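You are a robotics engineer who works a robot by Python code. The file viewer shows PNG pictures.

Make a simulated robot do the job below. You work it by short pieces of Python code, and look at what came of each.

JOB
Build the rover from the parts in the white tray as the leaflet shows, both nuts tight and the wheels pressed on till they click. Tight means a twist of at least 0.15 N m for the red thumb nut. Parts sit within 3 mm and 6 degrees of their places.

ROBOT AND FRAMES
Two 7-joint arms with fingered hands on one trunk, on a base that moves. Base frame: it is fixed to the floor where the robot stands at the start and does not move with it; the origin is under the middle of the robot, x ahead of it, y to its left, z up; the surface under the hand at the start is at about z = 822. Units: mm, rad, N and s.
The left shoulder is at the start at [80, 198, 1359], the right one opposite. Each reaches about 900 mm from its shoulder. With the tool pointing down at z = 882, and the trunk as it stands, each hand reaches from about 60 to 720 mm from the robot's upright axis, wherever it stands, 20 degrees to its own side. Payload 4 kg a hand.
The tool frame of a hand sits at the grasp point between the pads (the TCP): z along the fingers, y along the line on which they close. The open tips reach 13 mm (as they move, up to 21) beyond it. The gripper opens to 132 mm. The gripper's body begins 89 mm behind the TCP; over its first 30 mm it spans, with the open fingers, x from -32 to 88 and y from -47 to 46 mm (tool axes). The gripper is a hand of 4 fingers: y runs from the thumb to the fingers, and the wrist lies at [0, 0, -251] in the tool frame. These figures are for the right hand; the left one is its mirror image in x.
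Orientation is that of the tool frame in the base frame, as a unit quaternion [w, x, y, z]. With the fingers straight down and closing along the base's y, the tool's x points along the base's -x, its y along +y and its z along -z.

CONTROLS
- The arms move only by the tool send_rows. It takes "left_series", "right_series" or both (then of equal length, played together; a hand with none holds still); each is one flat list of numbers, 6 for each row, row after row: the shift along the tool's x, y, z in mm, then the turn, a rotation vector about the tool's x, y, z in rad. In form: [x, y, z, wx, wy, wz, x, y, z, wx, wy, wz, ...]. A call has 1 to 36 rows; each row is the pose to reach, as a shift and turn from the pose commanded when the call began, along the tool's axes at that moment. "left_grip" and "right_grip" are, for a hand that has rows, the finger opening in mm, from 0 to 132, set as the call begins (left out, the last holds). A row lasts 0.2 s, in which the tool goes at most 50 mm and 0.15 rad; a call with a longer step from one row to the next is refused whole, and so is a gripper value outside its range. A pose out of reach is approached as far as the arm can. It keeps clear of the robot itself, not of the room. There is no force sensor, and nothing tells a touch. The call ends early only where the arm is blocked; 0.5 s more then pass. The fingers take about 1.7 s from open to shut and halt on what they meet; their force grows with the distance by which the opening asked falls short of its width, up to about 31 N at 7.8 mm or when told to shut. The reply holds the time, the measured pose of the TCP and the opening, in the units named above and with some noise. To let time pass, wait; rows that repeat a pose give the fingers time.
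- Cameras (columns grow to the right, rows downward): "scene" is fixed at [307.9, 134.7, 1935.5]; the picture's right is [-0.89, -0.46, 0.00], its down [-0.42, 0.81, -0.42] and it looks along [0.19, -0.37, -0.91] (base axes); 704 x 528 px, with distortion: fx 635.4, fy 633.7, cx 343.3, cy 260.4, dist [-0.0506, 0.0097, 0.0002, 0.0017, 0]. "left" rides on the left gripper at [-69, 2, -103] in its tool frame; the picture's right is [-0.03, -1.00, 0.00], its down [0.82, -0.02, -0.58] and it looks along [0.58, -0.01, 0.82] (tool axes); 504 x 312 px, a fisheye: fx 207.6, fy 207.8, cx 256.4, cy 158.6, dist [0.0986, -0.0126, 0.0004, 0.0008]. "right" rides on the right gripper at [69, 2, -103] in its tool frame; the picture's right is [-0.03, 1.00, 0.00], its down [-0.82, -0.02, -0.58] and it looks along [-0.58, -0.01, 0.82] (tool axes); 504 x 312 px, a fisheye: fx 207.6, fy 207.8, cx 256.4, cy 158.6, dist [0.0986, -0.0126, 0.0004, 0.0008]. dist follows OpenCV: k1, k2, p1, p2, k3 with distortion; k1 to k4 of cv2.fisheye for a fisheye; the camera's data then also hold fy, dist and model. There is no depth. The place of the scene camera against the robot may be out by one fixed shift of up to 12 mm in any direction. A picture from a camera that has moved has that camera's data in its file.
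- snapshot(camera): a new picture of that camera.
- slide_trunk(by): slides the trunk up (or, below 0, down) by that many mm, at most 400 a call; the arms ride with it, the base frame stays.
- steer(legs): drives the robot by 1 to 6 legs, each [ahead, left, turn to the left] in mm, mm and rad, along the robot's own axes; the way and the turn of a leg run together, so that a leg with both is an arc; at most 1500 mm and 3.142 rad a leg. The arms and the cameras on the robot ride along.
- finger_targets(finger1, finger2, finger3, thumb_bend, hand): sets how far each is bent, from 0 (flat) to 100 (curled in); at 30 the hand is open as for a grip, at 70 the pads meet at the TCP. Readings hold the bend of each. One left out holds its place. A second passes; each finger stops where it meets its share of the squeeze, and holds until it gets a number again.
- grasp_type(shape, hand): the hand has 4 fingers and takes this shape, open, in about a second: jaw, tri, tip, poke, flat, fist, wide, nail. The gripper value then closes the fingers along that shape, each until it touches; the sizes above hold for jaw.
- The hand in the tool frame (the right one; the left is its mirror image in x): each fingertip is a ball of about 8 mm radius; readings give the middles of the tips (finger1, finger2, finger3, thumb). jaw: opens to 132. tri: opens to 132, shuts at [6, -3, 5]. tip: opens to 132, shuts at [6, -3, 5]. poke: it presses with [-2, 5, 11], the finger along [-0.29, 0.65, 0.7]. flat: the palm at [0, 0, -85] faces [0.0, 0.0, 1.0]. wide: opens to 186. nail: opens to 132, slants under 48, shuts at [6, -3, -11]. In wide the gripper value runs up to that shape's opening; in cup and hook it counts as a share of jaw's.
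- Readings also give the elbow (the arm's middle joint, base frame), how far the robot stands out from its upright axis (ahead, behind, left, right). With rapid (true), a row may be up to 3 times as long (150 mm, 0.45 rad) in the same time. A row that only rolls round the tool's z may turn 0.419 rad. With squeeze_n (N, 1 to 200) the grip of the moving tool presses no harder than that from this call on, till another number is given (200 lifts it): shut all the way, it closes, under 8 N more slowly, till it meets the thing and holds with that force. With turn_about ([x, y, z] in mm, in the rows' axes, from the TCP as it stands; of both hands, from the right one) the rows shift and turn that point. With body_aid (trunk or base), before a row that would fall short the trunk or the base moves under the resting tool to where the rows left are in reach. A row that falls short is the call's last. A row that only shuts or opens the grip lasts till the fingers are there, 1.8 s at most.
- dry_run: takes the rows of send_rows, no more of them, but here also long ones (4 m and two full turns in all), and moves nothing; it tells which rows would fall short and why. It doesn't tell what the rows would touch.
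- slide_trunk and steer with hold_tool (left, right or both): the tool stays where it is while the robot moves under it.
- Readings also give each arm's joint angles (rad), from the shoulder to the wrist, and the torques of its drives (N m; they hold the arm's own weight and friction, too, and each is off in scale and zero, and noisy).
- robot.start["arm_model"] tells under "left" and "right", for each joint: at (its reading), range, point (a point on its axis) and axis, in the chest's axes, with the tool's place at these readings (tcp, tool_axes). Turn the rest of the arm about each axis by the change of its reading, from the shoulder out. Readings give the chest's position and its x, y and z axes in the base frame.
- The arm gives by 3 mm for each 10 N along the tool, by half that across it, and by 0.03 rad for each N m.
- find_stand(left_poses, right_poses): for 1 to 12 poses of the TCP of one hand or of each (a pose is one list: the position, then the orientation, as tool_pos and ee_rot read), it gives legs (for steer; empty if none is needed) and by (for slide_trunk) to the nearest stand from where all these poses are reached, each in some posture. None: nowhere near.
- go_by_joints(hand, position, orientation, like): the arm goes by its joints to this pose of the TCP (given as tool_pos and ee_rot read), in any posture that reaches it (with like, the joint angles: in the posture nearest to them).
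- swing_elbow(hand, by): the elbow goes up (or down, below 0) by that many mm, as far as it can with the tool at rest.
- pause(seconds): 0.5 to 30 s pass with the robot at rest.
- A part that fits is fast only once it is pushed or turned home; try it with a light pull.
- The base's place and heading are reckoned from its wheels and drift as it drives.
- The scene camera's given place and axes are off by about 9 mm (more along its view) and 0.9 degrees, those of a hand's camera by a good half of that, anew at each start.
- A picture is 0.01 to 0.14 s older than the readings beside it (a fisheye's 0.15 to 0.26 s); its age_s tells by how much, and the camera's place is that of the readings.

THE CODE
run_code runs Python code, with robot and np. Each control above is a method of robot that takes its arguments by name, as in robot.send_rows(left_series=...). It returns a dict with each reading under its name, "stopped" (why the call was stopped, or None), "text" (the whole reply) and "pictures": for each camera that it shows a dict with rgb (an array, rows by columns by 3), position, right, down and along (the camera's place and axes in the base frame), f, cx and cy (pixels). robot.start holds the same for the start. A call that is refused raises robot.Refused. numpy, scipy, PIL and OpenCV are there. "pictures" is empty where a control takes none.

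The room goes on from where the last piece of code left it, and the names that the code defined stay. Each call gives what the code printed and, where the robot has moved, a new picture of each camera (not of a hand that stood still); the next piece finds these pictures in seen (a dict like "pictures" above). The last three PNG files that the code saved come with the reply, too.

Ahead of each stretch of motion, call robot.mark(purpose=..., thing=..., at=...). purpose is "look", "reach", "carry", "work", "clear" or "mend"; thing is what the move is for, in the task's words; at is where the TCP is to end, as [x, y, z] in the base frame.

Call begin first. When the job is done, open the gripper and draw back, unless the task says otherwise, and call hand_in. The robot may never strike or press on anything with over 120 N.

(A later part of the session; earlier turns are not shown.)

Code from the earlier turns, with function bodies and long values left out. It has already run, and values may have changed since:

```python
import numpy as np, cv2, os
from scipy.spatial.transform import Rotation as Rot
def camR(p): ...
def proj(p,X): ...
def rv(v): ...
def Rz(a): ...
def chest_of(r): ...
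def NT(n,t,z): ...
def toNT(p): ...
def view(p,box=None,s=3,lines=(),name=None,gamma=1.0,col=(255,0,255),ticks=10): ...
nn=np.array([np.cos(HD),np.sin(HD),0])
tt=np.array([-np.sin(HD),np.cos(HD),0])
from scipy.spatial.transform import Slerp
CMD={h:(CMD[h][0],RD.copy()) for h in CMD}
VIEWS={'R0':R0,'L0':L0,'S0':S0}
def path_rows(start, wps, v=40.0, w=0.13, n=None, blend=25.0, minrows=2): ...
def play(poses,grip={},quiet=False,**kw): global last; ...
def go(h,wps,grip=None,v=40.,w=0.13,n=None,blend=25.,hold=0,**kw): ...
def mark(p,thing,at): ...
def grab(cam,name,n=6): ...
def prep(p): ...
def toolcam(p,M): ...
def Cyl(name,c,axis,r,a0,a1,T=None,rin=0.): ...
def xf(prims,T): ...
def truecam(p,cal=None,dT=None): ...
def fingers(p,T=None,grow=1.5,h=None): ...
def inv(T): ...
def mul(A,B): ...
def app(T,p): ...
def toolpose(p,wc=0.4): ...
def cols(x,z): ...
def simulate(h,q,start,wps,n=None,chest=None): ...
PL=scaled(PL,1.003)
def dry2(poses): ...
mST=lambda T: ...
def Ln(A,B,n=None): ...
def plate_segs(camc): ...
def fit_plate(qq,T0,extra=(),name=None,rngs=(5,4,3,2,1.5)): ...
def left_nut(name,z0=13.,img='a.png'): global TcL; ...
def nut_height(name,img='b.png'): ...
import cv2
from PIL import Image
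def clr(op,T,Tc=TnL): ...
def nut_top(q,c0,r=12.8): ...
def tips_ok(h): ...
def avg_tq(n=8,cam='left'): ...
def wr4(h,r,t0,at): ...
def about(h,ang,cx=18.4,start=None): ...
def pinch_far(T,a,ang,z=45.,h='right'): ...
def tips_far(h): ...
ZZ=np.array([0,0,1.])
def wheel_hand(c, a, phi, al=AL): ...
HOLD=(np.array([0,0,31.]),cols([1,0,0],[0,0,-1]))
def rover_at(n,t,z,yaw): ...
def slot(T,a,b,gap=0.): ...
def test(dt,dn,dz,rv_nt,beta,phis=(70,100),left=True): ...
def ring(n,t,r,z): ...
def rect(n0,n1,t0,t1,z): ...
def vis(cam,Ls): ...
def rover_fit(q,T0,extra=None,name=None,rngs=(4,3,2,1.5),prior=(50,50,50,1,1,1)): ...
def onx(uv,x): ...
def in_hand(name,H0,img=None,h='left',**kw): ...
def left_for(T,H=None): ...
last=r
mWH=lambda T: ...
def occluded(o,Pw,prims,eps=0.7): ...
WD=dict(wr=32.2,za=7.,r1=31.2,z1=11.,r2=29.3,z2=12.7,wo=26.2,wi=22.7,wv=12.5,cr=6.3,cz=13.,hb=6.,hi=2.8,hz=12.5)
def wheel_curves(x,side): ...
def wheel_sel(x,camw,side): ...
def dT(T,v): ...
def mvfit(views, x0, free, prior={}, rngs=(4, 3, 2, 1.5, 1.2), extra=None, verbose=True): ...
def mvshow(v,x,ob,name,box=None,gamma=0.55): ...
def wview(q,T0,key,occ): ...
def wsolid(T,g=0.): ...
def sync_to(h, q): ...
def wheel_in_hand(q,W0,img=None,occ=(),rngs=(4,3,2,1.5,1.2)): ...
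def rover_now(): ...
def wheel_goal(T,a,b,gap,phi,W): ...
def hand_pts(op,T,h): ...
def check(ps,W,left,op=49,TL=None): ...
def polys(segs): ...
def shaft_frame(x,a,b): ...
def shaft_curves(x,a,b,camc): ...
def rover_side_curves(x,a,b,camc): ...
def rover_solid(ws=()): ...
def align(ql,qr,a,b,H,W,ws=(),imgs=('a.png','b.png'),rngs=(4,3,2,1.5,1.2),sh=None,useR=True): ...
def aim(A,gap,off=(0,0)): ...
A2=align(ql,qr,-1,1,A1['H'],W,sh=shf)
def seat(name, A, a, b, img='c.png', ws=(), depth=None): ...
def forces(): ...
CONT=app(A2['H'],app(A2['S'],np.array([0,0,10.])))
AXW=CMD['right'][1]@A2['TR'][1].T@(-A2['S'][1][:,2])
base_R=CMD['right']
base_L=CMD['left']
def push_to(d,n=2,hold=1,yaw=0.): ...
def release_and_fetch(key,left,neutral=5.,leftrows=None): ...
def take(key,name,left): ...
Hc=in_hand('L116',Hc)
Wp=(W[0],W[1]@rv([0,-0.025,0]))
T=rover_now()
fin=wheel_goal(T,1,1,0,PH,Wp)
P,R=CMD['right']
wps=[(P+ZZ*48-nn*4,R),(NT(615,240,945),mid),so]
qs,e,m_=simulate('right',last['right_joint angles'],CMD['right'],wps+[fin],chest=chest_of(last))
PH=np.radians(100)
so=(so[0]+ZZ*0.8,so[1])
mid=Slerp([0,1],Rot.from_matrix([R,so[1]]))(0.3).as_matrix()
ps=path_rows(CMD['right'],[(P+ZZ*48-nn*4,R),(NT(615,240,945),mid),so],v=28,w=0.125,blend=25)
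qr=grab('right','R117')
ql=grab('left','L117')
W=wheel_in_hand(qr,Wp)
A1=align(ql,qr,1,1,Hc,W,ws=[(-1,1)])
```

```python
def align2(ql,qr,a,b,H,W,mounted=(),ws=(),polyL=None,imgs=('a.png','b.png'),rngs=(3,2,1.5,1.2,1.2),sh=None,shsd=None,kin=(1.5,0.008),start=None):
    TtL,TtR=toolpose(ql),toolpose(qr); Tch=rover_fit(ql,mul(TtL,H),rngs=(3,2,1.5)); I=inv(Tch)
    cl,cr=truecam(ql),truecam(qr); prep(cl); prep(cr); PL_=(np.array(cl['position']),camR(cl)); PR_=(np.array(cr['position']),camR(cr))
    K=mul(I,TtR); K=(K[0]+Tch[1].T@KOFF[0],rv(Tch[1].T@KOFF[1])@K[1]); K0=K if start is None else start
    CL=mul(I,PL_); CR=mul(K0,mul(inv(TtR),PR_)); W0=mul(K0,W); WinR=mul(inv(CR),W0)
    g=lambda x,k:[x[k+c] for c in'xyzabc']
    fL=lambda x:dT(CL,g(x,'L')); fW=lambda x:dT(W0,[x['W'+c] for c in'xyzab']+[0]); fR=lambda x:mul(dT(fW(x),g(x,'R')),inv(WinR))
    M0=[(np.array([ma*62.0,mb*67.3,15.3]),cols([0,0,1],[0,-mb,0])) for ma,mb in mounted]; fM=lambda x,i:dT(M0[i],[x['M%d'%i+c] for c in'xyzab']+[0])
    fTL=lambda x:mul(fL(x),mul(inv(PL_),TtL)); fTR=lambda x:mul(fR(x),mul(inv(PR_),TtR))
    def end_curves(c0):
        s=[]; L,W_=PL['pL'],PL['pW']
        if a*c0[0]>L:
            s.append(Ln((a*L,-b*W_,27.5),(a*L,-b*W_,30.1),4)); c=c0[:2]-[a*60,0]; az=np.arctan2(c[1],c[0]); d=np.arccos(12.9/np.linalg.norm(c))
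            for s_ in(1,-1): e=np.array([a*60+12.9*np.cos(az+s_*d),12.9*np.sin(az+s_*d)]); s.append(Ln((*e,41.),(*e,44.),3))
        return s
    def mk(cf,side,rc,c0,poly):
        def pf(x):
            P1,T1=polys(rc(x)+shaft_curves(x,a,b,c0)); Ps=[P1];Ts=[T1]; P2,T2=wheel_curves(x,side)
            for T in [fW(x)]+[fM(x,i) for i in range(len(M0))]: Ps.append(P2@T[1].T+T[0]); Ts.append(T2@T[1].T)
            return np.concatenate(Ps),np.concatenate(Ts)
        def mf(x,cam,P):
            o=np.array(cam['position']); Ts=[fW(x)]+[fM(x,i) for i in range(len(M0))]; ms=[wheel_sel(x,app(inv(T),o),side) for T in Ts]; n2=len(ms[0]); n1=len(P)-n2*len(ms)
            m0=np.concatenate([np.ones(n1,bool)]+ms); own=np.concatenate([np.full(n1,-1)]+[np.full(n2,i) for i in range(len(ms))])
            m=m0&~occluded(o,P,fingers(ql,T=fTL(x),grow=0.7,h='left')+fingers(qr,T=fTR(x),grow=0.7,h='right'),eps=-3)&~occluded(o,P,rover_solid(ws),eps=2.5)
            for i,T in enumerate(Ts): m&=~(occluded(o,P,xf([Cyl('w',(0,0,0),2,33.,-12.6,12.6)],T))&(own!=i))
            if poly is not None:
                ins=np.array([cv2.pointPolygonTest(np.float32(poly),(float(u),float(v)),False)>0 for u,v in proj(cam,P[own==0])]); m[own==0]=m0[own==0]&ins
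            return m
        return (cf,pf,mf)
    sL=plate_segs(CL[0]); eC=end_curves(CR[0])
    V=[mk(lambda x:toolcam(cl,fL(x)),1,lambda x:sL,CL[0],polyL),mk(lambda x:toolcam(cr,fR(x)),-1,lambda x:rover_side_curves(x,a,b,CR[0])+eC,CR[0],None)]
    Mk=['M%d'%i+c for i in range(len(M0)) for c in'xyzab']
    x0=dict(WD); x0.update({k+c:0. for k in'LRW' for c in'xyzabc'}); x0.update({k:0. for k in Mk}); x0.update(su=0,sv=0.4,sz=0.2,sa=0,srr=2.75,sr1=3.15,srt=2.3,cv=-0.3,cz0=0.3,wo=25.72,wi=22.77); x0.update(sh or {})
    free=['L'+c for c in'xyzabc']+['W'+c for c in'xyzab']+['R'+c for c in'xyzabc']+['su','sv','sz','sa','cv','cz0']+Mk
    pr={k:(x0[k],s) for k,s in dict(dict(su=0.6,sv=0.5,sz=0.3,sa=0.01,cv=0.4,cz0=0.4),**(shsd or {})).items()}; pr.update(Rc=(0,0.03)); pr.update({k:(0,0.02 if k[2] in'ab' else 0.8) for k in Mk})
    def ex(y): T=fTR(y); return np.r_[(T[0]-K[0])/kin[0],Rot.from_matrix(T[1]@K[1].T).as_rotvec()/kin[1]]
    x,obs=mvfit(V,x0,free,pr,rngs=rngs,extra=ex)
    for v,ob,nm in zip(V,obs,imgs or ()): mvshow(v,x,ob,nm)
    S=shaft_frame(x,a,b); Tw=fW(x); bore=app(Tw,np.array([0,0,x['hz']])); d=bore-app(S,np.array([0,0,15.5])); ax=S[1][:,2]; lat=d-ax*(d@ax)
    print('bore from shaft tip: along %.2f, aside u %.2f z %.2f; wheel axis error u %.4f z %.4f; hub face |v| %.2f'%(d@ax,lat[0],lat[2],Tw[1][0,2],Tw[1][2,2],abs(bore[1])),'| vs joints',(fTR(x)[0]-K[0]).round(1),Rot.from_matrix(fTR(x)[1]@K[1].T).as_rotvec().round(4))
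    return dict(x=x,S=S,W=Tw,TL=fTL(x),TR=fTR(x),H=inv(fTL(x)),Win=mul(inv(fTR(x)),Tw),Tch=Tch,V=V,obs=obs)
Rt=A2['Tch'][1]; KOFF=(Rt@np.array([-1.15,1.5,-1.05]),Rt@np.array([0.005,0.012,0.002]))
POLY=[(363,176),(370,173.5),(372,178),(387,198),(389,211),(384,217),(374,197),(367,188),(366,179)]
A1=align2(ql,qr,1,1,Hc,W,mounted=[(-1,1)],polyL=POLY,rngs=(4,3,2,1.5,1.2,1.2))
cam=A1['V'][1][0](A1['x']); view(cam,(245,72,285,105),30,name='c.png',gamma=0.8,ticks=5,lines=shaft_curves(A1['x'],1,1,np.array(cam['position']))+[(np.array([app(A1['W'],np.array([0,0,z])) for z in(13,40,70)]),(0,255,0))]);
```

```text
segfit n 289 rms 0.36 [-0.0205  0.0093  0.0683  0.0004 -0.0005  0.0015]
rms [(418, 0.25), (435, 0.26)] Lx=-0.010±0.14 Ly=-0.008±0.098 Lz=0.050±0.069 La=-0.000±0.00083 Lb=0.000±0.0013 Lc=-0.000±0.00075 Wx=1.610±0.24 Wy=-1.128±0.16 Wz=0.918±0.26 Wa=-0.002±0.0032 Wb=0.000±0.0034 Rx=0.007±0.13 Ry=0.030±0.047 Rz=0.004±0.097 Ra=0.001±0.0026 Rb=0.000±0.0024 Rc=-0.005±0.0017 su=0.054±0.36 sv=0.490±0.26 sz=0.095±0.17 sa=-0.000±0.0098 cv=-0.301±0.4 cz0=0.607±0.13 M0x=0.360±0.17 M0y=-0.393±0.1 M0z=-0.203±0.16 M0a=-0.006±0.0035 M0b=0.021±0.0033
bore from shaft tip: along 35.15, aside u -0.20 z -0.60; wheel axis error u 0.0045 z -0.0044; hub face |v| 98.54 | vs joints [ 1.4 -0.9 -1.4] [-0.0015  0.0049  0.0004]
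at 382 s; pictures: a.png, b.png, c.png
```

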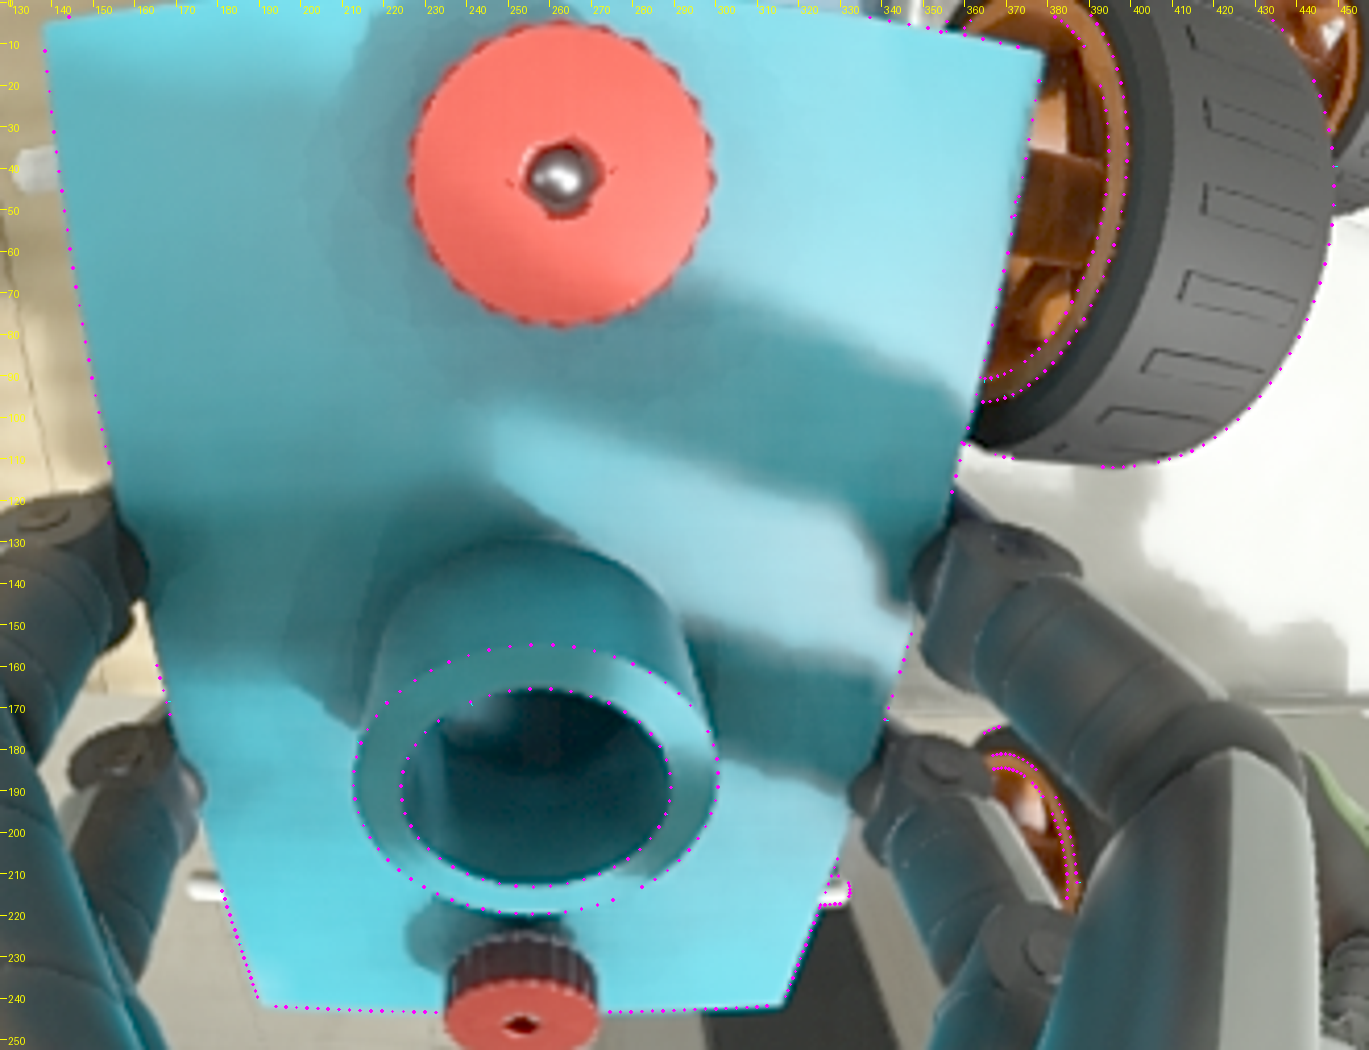

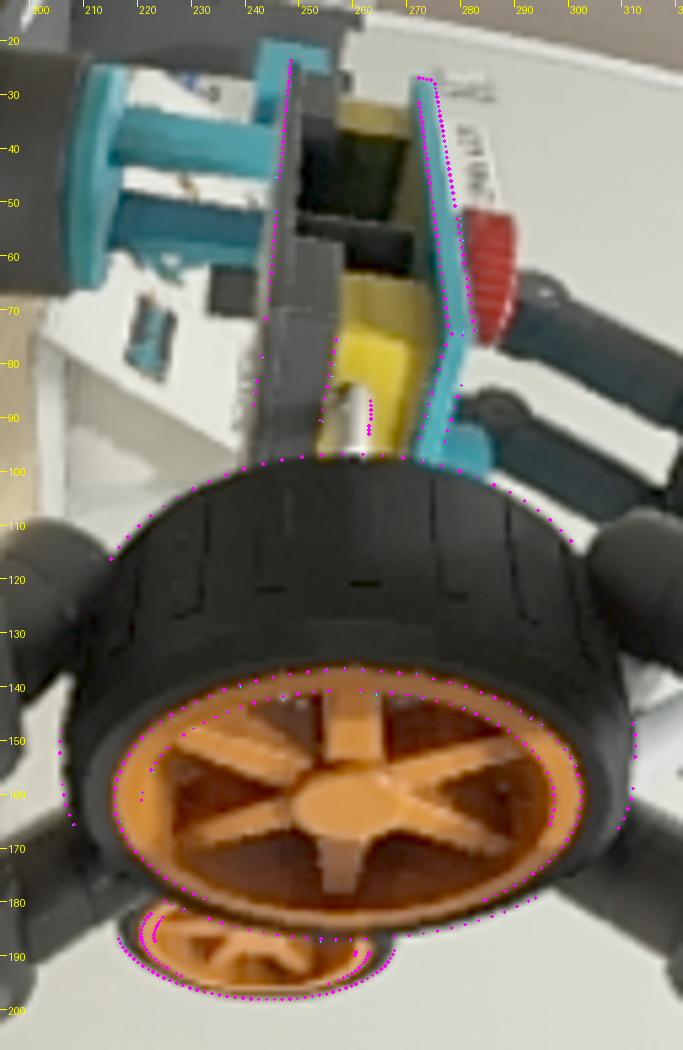

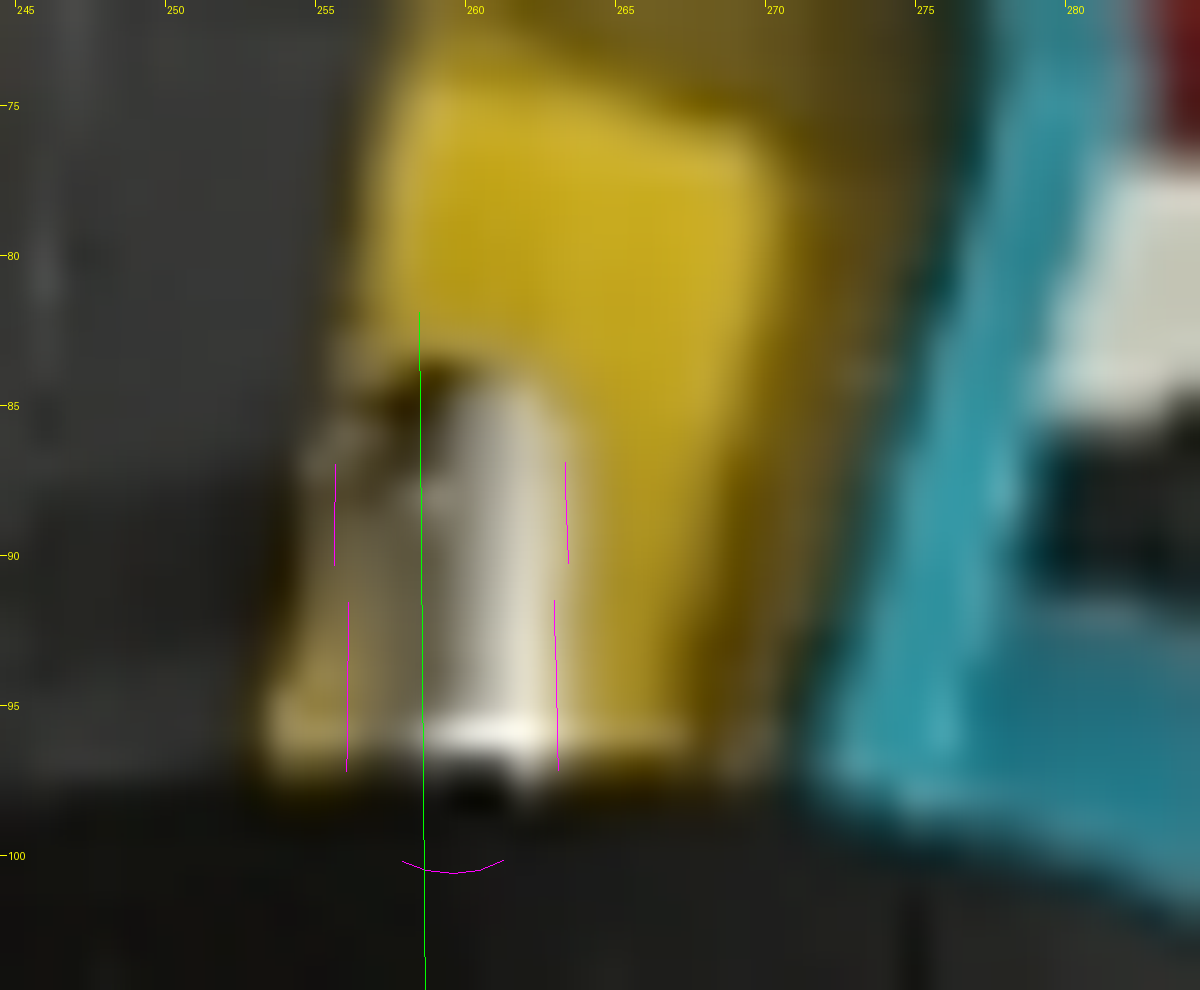

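```python
g=aim(A1,4.); mark('carry','wheel',g[0])
go('right',g,v=12,hold=2,quiet=True)
qr=grab('right','R118'); ql=grab('left','L118'); FREE=dict(last)
W=wheel_in_hand(qr,A1['Win']); shf={k:A1['x'][k] for k in('su','sv','sz','cz0','cv')}
st=mul(A1['TR'],mul(inv(VIEWS['R117']['cmd']['right']),CMD['right']))
view(ql,(305,170,385,260),12,name='c.png',gamma=0.55)
A2=align2(ql,qr,1,1,A1['H'],W,mounted=[(-1,1)],sh=shf,shsd=dict(su=0.3,sv=0.3,sz=0.15,cz0=0.15),start=st,polyL=[(331,200),(335,202),(340,210),(352,236),(345,254),(326,254),(320,236)])
```

```text
rms [(181, 0.24)] Ax=0.027±0.15 Ay=0.014±0.05 Az=0.055±0.11 Aa=0.001±0.0029 Ab=-0.006±0.0028
wheel in tool [1.4  0.18 2.94] tilt 0.3485 side 0.0035
segfit n 282 rms 0.32 [ 0.0474  0.0081 -0.0303  0.0001  0.0004 -0.0007]
rms [(463, 0.26), (447, 0.26)] Lx=-0.101±0.15 Ly=0.059±0.095 Lz=0.109±0.072 La=0.000±0.00078 Lb=0.001±0.0013 Lc=-0.001±0.00074 Wx=-0.875±0.29 Wy=0.048±0.13 Wz=0.469±0.17 Wa=0.000±0.003 Wb=0.000±0.0031 Rx=-0.012±0.14 Ry=0.008±0.046 Rz=0.026±0.1 Ra=-0.000±0.0024 Rb=-0.000±0.0025 Rc=0.001±0.0017 su=0.243±0.24 sv=0.242±0.2 sz=0.112±0.14 sa=-0.002±0.0097 cv=-0.301±0.4 cz0=0.651±0.11 M0x=0.331±0.18 M0y=-0.526±0.091 M0z=-0.082±0.15 M0a=-0.013±0.0027 M0b=0.025±0.0028
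bore from shaft tip: along 3.73, aside u -1.13 z 0.20; wheel axis error u -0.0064 z -0.0005; hub face |v| 66.87 | vs joints [ 1.2 -0.7 -0.3] [ 0.0024 -0.0005  0.0022]
at 384 s; pictures: scene, right, c.png, a.png, b.png
```

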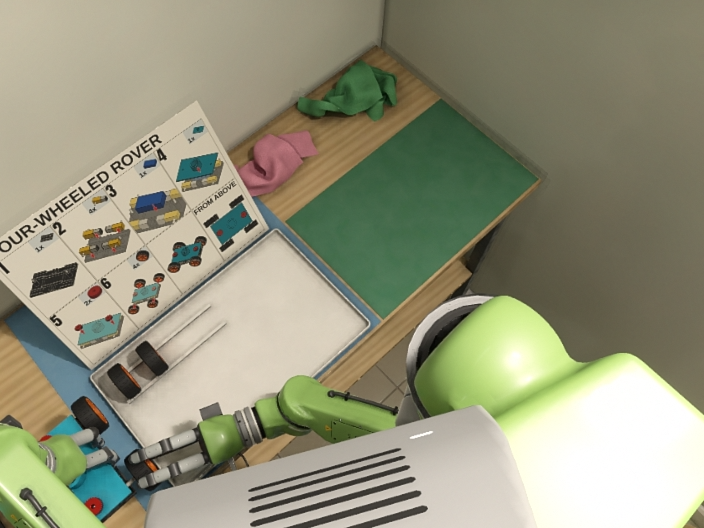

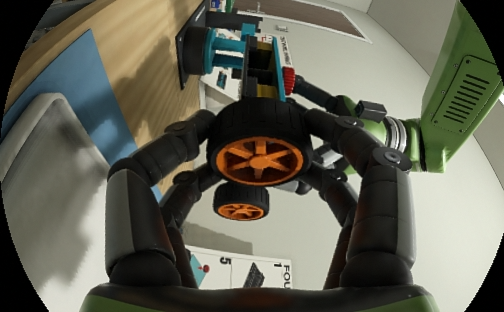

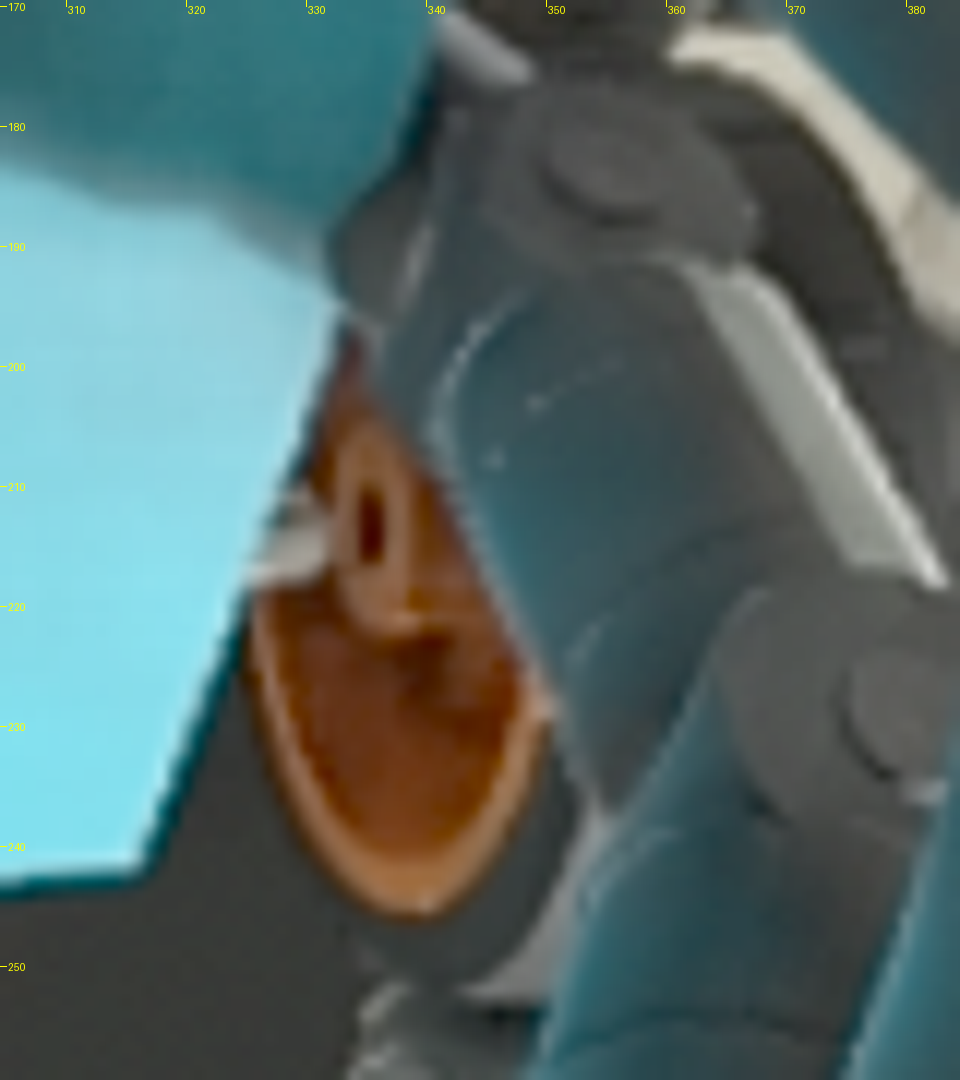

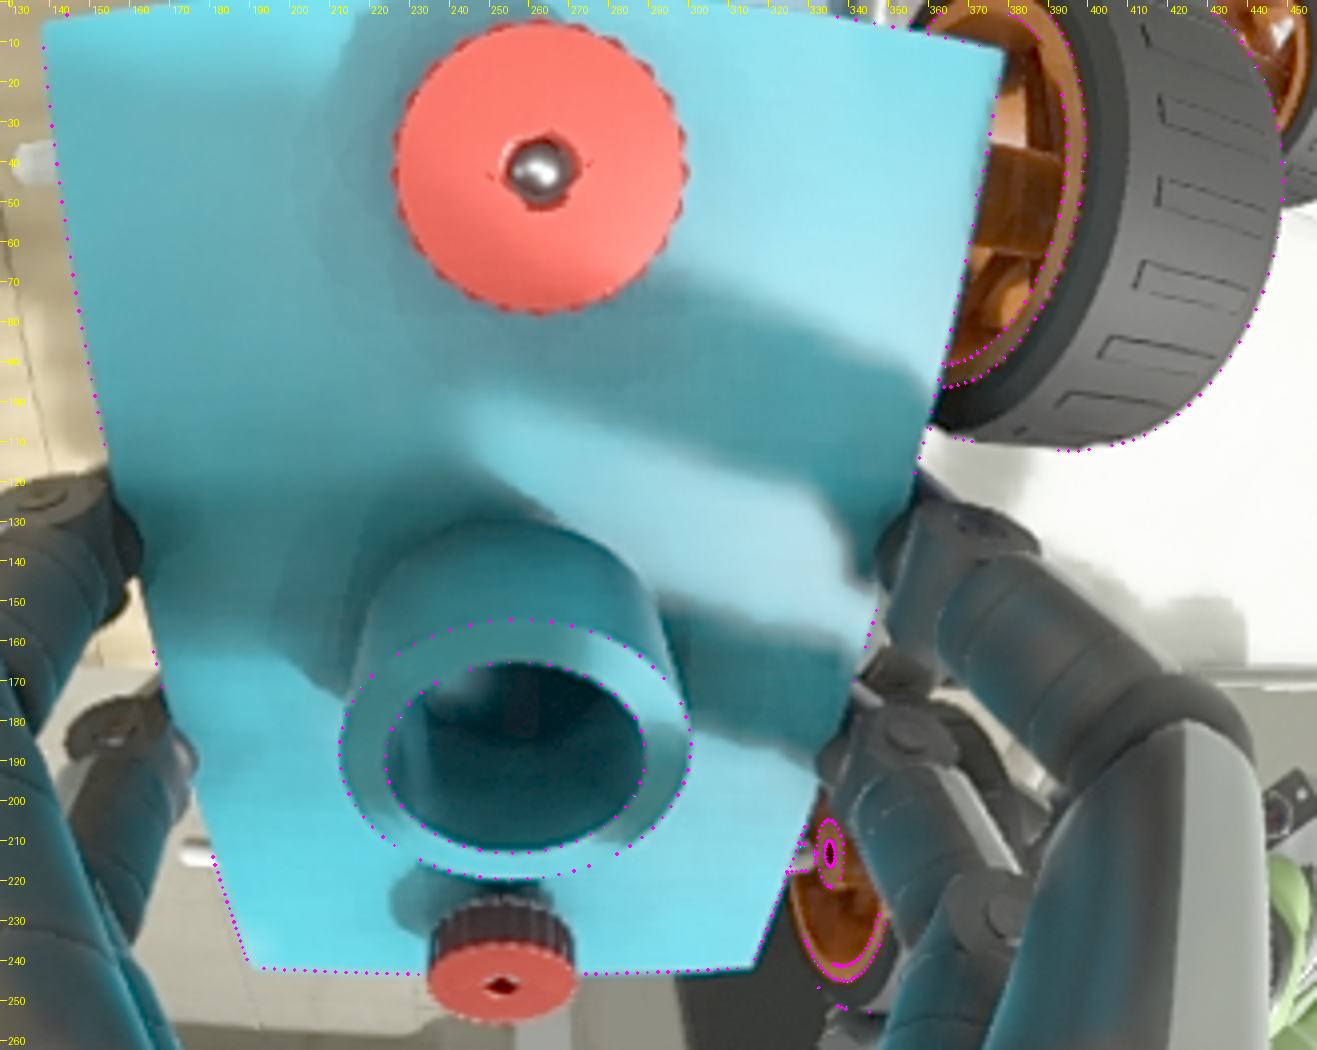

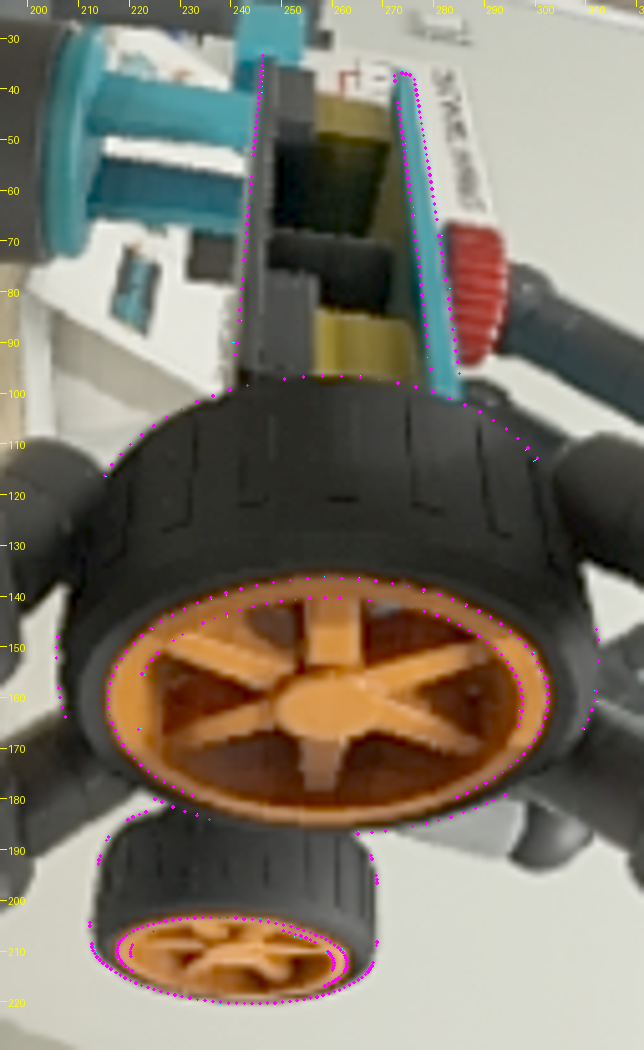

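```python
def enter(A,off=(0,0)):
    global CONT,AXW,base_R,base_L
    CONT=app(A['H'],app(A['S'],np.array([0,0,10.]))); AXW=CMD['right'][1]@A['TR'][1].T@(-A['S'][1][:,2])
    g=aim(A,-5.,off=off); g0=aim(A,2.,off=off); P,R=g; mark('work','wheel',P+AXW*5)
    play({'right':[g0,g0]+[(g0[0]+(P-g0[0])*f,R) for f in(0.25,0.5,0.75,1)]},quiet=True); base_R=CMD['right']; base_L=CMD['left']; return forces()
def state(name,A,a,b,mounted,poly,depth,imgs=None):
    qr=grab('right',name+'R'); ql=grab('left',name+'L'); Wn=wheel_in_hand(qr,A['Win']); S=A['S']
    Tw=(app(S,np.array([0,0,15.5-depth+A['x']['hz']])),A['W'][1])
    H_=mul(inv(toolpose(ql)),rover_fit(ql,mul(toolpose(ql),A['H']),rngs=(8,6,4,3)))
    B=align2(ql,qr,a,b,H_,Wn,mounted=mounted,sh={k:A['x'][k] for k in('su','sv','sz','cz0','cv')},shsd=dict(su=0.01,sv=0.01,sz=0.01,sa=0.001,cz0=0.15),start=mul(Tw,inv(Wn)),polyL=poly,imgs=imgs,rngs=(4,3,2,1.5,1.2),kin=(3,0.02))
    print('   rover in hand',B['TL'][0].round(1),Rot.from_matrix(HOLD[1]@B['H'][1]).as_rotvec().round(3)); return B
POLY2=[(331,200),(335,202),(340,210),(352,236),(345,254),(320,254),(316,240)]
fr,fl=enter(A2,off=(-0.15,0))
B=state('S119',A2,1,1,[(-1,1)],POLY2,5.,imgs=('a.png','b.png'))
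```

```text
t 385.3 None force right [-0.6 -0.1 -0.1] left [1.  0.3 0.5]
rms [(184, 0.26)] Ax=-0.181±0.16 Ay=0.201±0.051 Az=-0.160±0.11 Aa=0.003±0.0029 Ab=-0.002±0.0027
wheel in tool [1.17 0.37 2.82] tilt 0.3463 side 0.0006
segfit n 290 rms 0.64 [-0.1506  0.0301  0.1115  0.0051 -0.0007  0.0027]
segfit n 283 rms 0.32 [ 0.0154  0.0077 -0.0341  0.0003  0.0004  0.    ]
rms [(433, 0.27), (446, 0.27)] Lx=0.008±0.15 Ly=0.010±0.098 Lz=0.059±0.07 La=0.000±0.00082 Lb=0.000±0.0013 Lc=-0.001±0.00077 Wx=-0.173±0.3 Wy=-0.188±0.13 Wz=0.208±0.17 Wa=-0.004±0.0035 Wb=-0.009±0.003 Rx=0.029±0.15 Ry=0.012±0.048 Rz=0.001±0.11 Ra=0.001±0.0026 Rb=0.000±0.0023 Rc=-0.005±0.0017 su=0.243±0.01 sv=0.242±0.01 sz=0.112±0.01 sa=0.000±0.001 cv=-0.294±0.4 cz0=0.642±0.11 M0x=0.405±0.19 M0y=-0.520±0.099 M0z=0.002±0.16 M0a=-0.014±0.0028 M0b=0.025±0.0029
bore from shaft tip: along -5.20, aside u -0.34 z -0.08; wheel axis error u -0.0142 z 0.0053; hub face |v| 57.94 | vs joints [ 1.5 -1.2 -2.1] [-0.0058  0.0075 -0.0001]
   rover in hand [ 1.3  5.  22.3] [-0.022 -0.01   0.007]
at 385 s; pictures: scene, right, a.png, b.png
```

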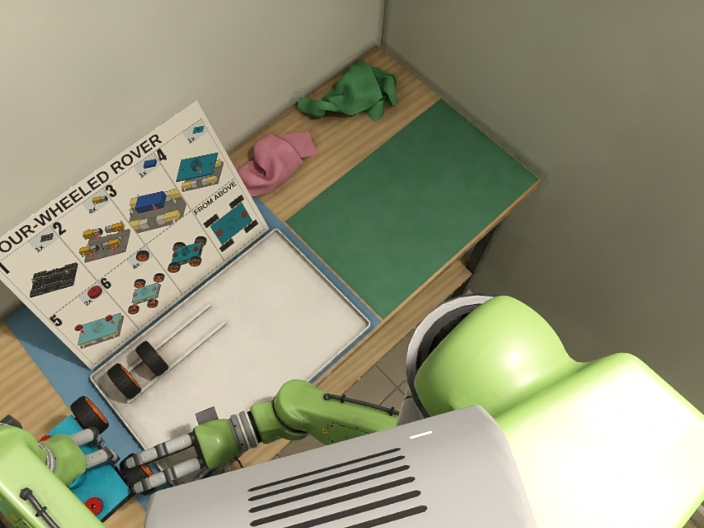

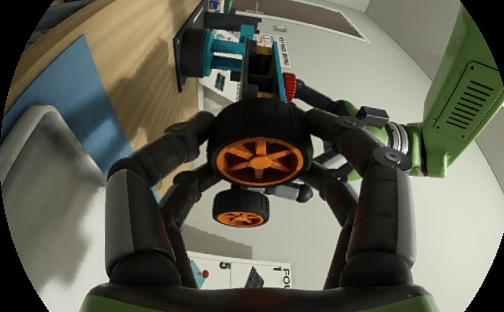

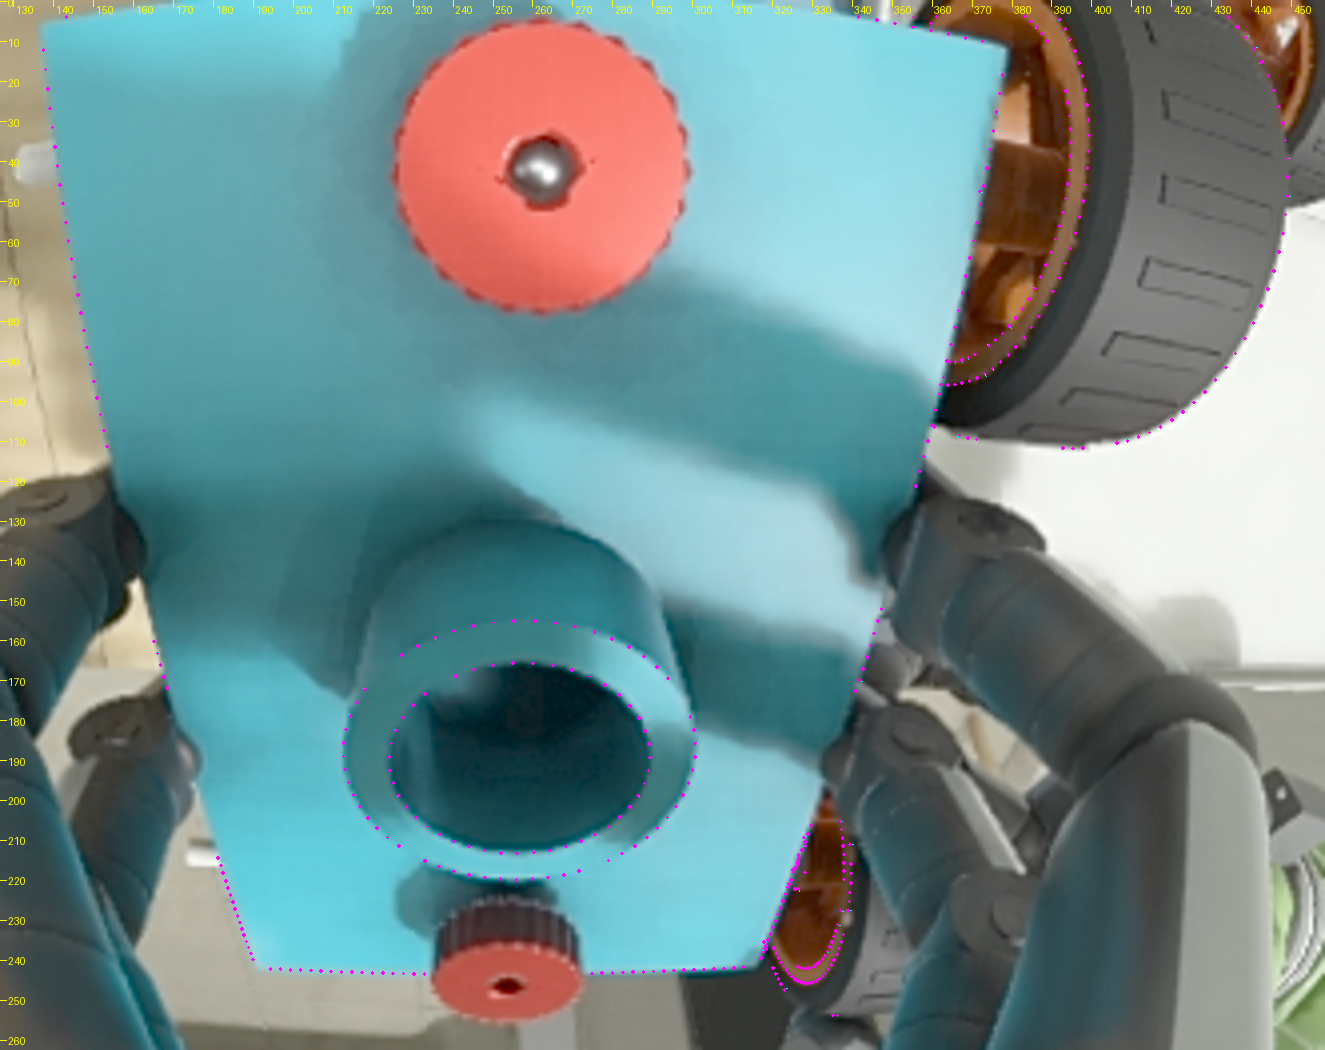

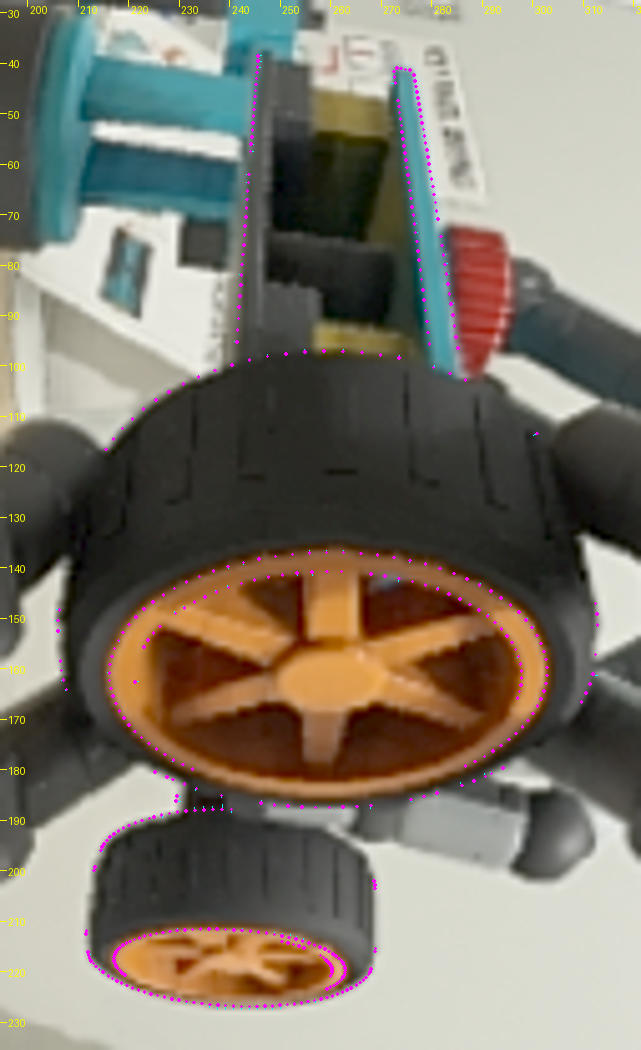

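```python
def press_home(d,yaw,n=6):
    P,R=CMD['right']; fs=[(1-np.cos(np.pi*(i+1)/n))/2 for i in range(n)]+[1]; P1=base_R[0]+AXW*d; y0=Rot.from_matrix(CMD['left'][1]@base_L[1].T).as_rotvec()[2]
    play({'right':[(P+(P1-P)*f,R) for f in fs],'left':[(base_L[0],Rz(y0+(yaw-y0)*(f**1.5 if abs(yaw)>abs(y0) else min(1,f*1.3)))@base_L[1]) for f in fs]},quiet=True); print('push %.1f'%d,end=' '); return forces()
fr,fl=press_home(21.,0.05)
B=state('S120',B,1,1,[(-1,1)],POLY2,9.6)
if not last['stopped']:
    fr,fl=press_home(2.,0.,n=5)
    B=state('S121',B,1,1,[(-1,1)],POLY2,9.,imgs=('a.png','b.png'))
```

```text
push 21.0 t 387.2 None force right [ 1.1 18.4 -1.2] left [ -1.8 -17.2   2.3]
rms [(194, 0.26)] Ax=0.095±0.15 Ay=0.362±0.049 Az=-0.835±0.11 Aa=0.003±0.0028 Ab=-0.004±0.0026
wheel in tool [0.95 0.72 2.01] tilt 0.3421 side -0.0016
segfit n 287 rms 0.67 [ 0.2748 -4.0103  0.0065 -0.0194 -0.0188  0.0002]
segfit n 283 rms 0.31 [ 0.0036  0.0073 -0.0314  0.0001  0.0003  0.0003]
rms [(384, 0.23), (455, 0.28)] Lx=-0.162±0.15 Ly=0.052±0.1 Lz=0.111±0.073 La=0.000±0.00082 Lb=0.002±0.0014 Lc=-0.000±0.00074 Wx=-0.101±0.42 Wy=0.635±0.16 Wz=-0.094±0.23 Wa=0.027±0.0035 Wb=0.022±0.0034 Rx=-0.077±0.15 Ry=0.045±0.049 Rz=0.060±0.1 Ra=-0.000±0.0028 Rb=-0.002±0.0025 Rc=0.003±0.002 su=0.243±0.01 sv=0.242±0.01 sz=0.112±0.01 sa=0.000±0.001 cv=-0.289±0.4 cz0=0.646±0.12 M0x=0.213±0.16 M0y=-0.435±0.088 M0z=-0.246±0.13 M0a=-0.008±0.0026 M0b=0.023±0.0026
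bore from shaft tip: along -9.50, aside u 0.05 z 0.30; wheel axis error u 0.0022 z -0.0258; hub face |v| 53.64 | vs joints [ 0.7  0.1 -0.9] [-0.0046  0.0056  0.0106]
   rover in hand [ 0.9  8.6 22.4] [-0.042 -0.01  -0.014]
push 2.0 t 388.9 None force right [-1.8 -3.9  0.7] left [ 3.   4.4 -0.8]
rms [(189, 0.25)] Ax=-0.260±0.15 Ay=-0.056±0.05 Az=1.060±0.11 Aa=0.008±0.0029 Ab=0.014±0.0027
wheel in tool [1.11 0.62 3.01] tilt 0.3578 side -0.0091
segfit n 297 rms 0.63 [ 0.0888  4.06    0.0117  0.0148  0.0205 -0.0021]
segfit n 286 rms 0.31 [ 0.0033 -0.005  -0.0214  0.     -0.0001  0.0003]
rms [(420, 0.26), (460, 0.27)] Lx=0.110±0.15 Ly=0.009±0.096 Lz=0.048±0.064 La=0.000±0.0008 Lb=-0.001±0.0013 Lc=-0.000±0.00075 Wx=-0.745±0.3 Wy=-0.027±0.14 Wz=1.250±0.17 Wa=-0.028±0.0036 Wb=0.003±0.0031 Rx=0.077±0.14 Ry=0.009±0.045 Rz=-0.023±0.099 Ra=0.001±0.0026 Rb=0.001±0.0024 Rc=0.002±0.0017 su=0.243±0.01 sv=0.242±0.01 sz=0.112±0.01 sa=-0.000±0.001 cv=-0.244±0.4 cz0=0.660±0.11 M0x=0.174±0.17 M0y=-0.563±0.092 M0z=-0.222±0.13 M0a=-0.014±0.0027 M0b=0.025±0.0028
bore from shaft tip: along -10.25, aside u -0.60 z 0.10; wheel axis error u 0.0099 z 0.0014; hub face |v| 52.89 | vs joints [ 0.5 -0.7  0.1] [-0.0087  0.0046  0.0032]
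   rover in hand [ 0.9  5.  22.3] [-0.02  -0.012  0.001]
at 389 s; pictures: scene, right, a.png, b.png
```

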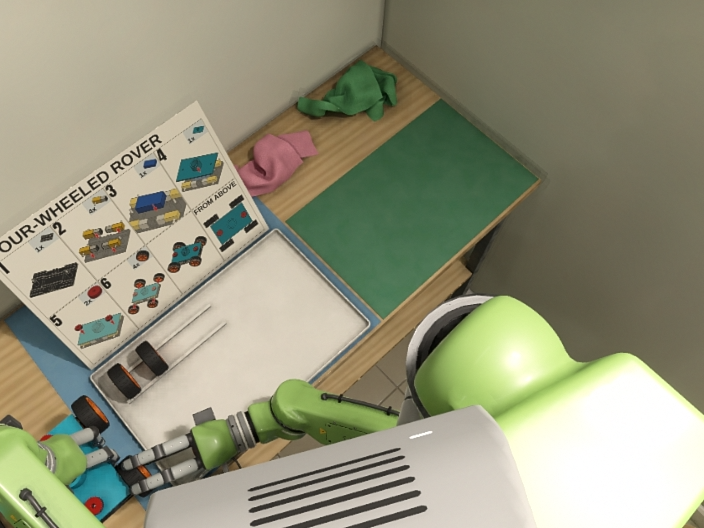

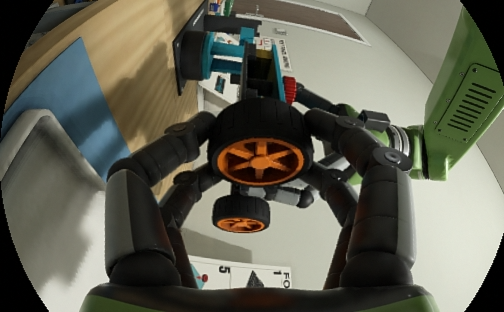

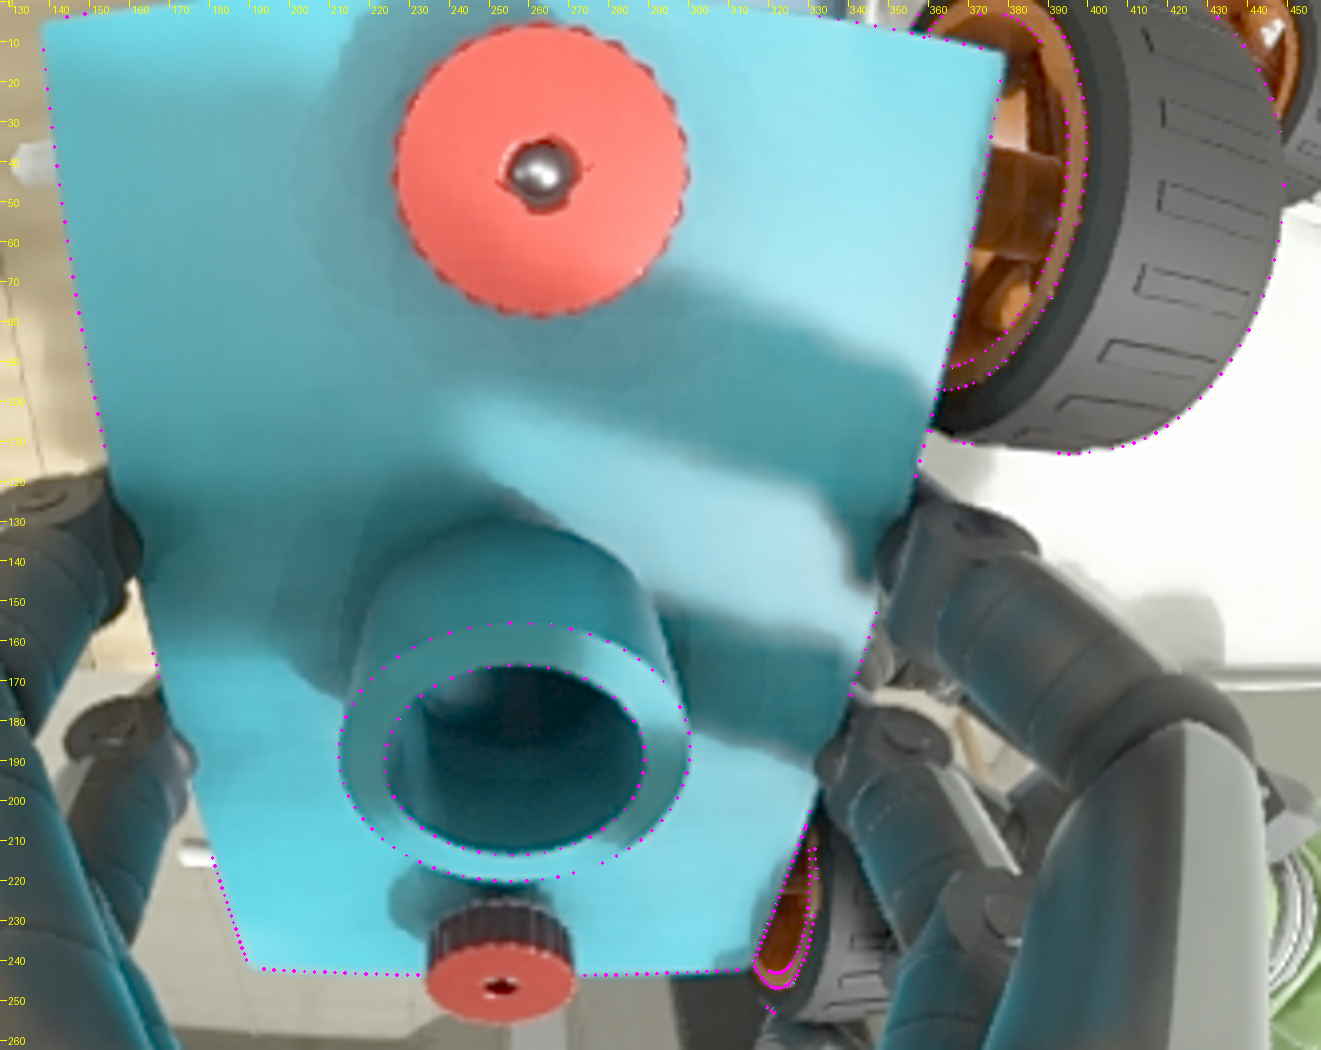

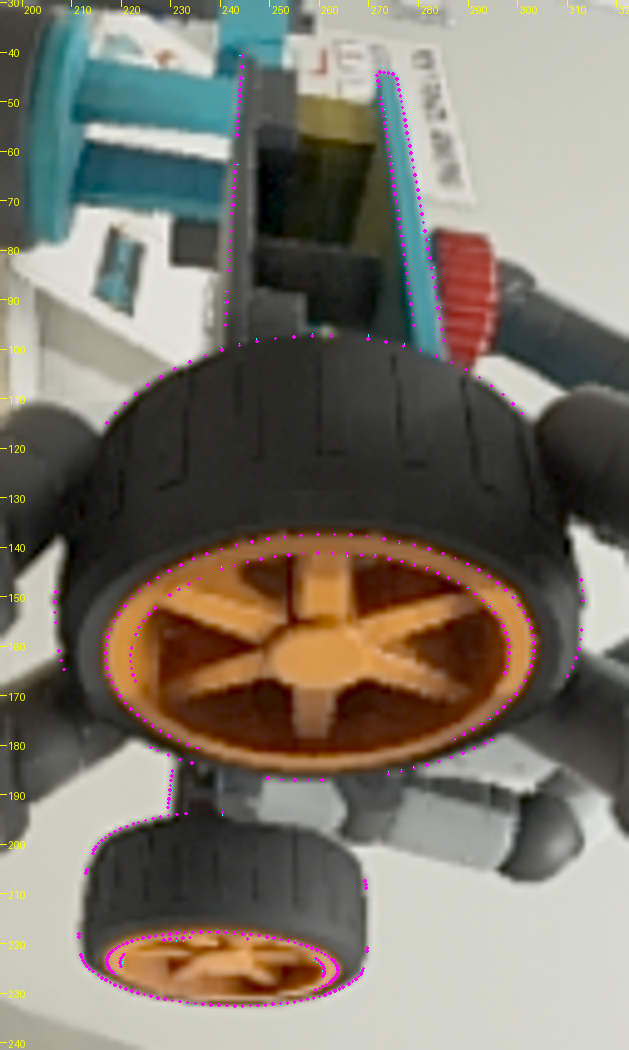

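```python
Bp=B
def refit(name,A,a,b,mounted,poly,depth,imgs=None,kin=(3,0.02)):
    qr=VIEWS[name+'R']; ql=VIEWS[name+'L']; Wn=wheel_in_hand(qr,A['Win']); S=A['S']
    Tw=(app(S,np.array([0,0,15.5-depth+A['x']['hz']])),A['W'][1])
    H_=mul(inv(toolpose(ql)),rover_fit(ql,mul(toolpose(ql),A['H']),rngs=(8,6,4,3)))
    return align2(ql,qr,a,b,H_,Wn,mounted=mounted,sh={k:A['x'][k] for k in('su','sv','sz','cz0','cv')},shsd=dict(su=0.01,sv=0.01,sz=0.01,sa=0.001,cz0=0.15),start=mul(Tw,inv(Wn)),polyL=poly,imgs=imgs,rngs=(4,3,2,1.5,1.2),kin=kin)
B1=refit('S120',Bp,1,1,[(-1,1)],POLY2,10.8,imgs=('x.png','y.png'))
mvshow(B1['V'][0],B1['x'],B1['obs'][0],'a.png',box=(295,195,355,260))
mvshow(Bp['V'][0],Bp['x'],Bp['obs'][0],'b.png',box=(295,195,355,260))
ims=[np.array(view(VIEWS[k],(230,30,305,125),9,gamma=0.5)) for k in('S120R','S121R')]; Image.fromarray(np.hstack(ims)).save('c.png')
```

```text
rms [(195, 0.27)] Ax=0.343±0.15 Ay=0.094±0.049 Az=-1.055±0.1 Aa=-0.006±0.0028 Ab=-0.014±0.0026
wheel in tool [1.   0.71 1.95] tilt 0.3429 side -0.0018
segfit n 288 rms 0.67 [-0.0853 -4.0093 -0.0207 -0.0136 -0.0206  0.0021]
segfit n 283 rms 0.32 [ 0.0063  0.0082 -0.0331  0.0001  0.0004  0.0002]
rms [(383, 0.23), (454, 0.28)] Lx=-0.157±0.15 Ly=0.037±0.1 Lz=0.118±0.073 La=0.000±0.00082 Lb=0.002±0.0014 Lc=-0.000±0.00074 Wx=-0.157±0.42 Wy=0.650±0.16 Wz=-1.233±0.23 Wa=0.028±0.0036 Wb=-0.003±0.0035 Rx=0.020±0.15 Ry=0.029±0.049 Rz=0.010±0.11 Ra=0.000±0.0028 Rb=-0.001±0.0025 Rc=-0.001±0.002 su=0.243±0.01 sv=0.242±0.01 sz=0.112±0.01 sa=-0.000±0.001 cv=-0.238±0.4 cz0=0.669±0.12 M0x=0.188±0.16 M0y=-0.439±0.088 M0z=-0.264±0.13 M0a=-0.008±0.0026 M0b=0.023±0.0027
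bore from shaft tip: along -9.56, aside u -0.03 z 0.33; wheel axis error u 0.0014 z -0.0254; hub face |v| 53.58 | vs joints [ 0.7  0.1 -0.8] [-0.0047  0.0051  0.0102]
at 389 s; pictures: a.png, b.png, c.png
```

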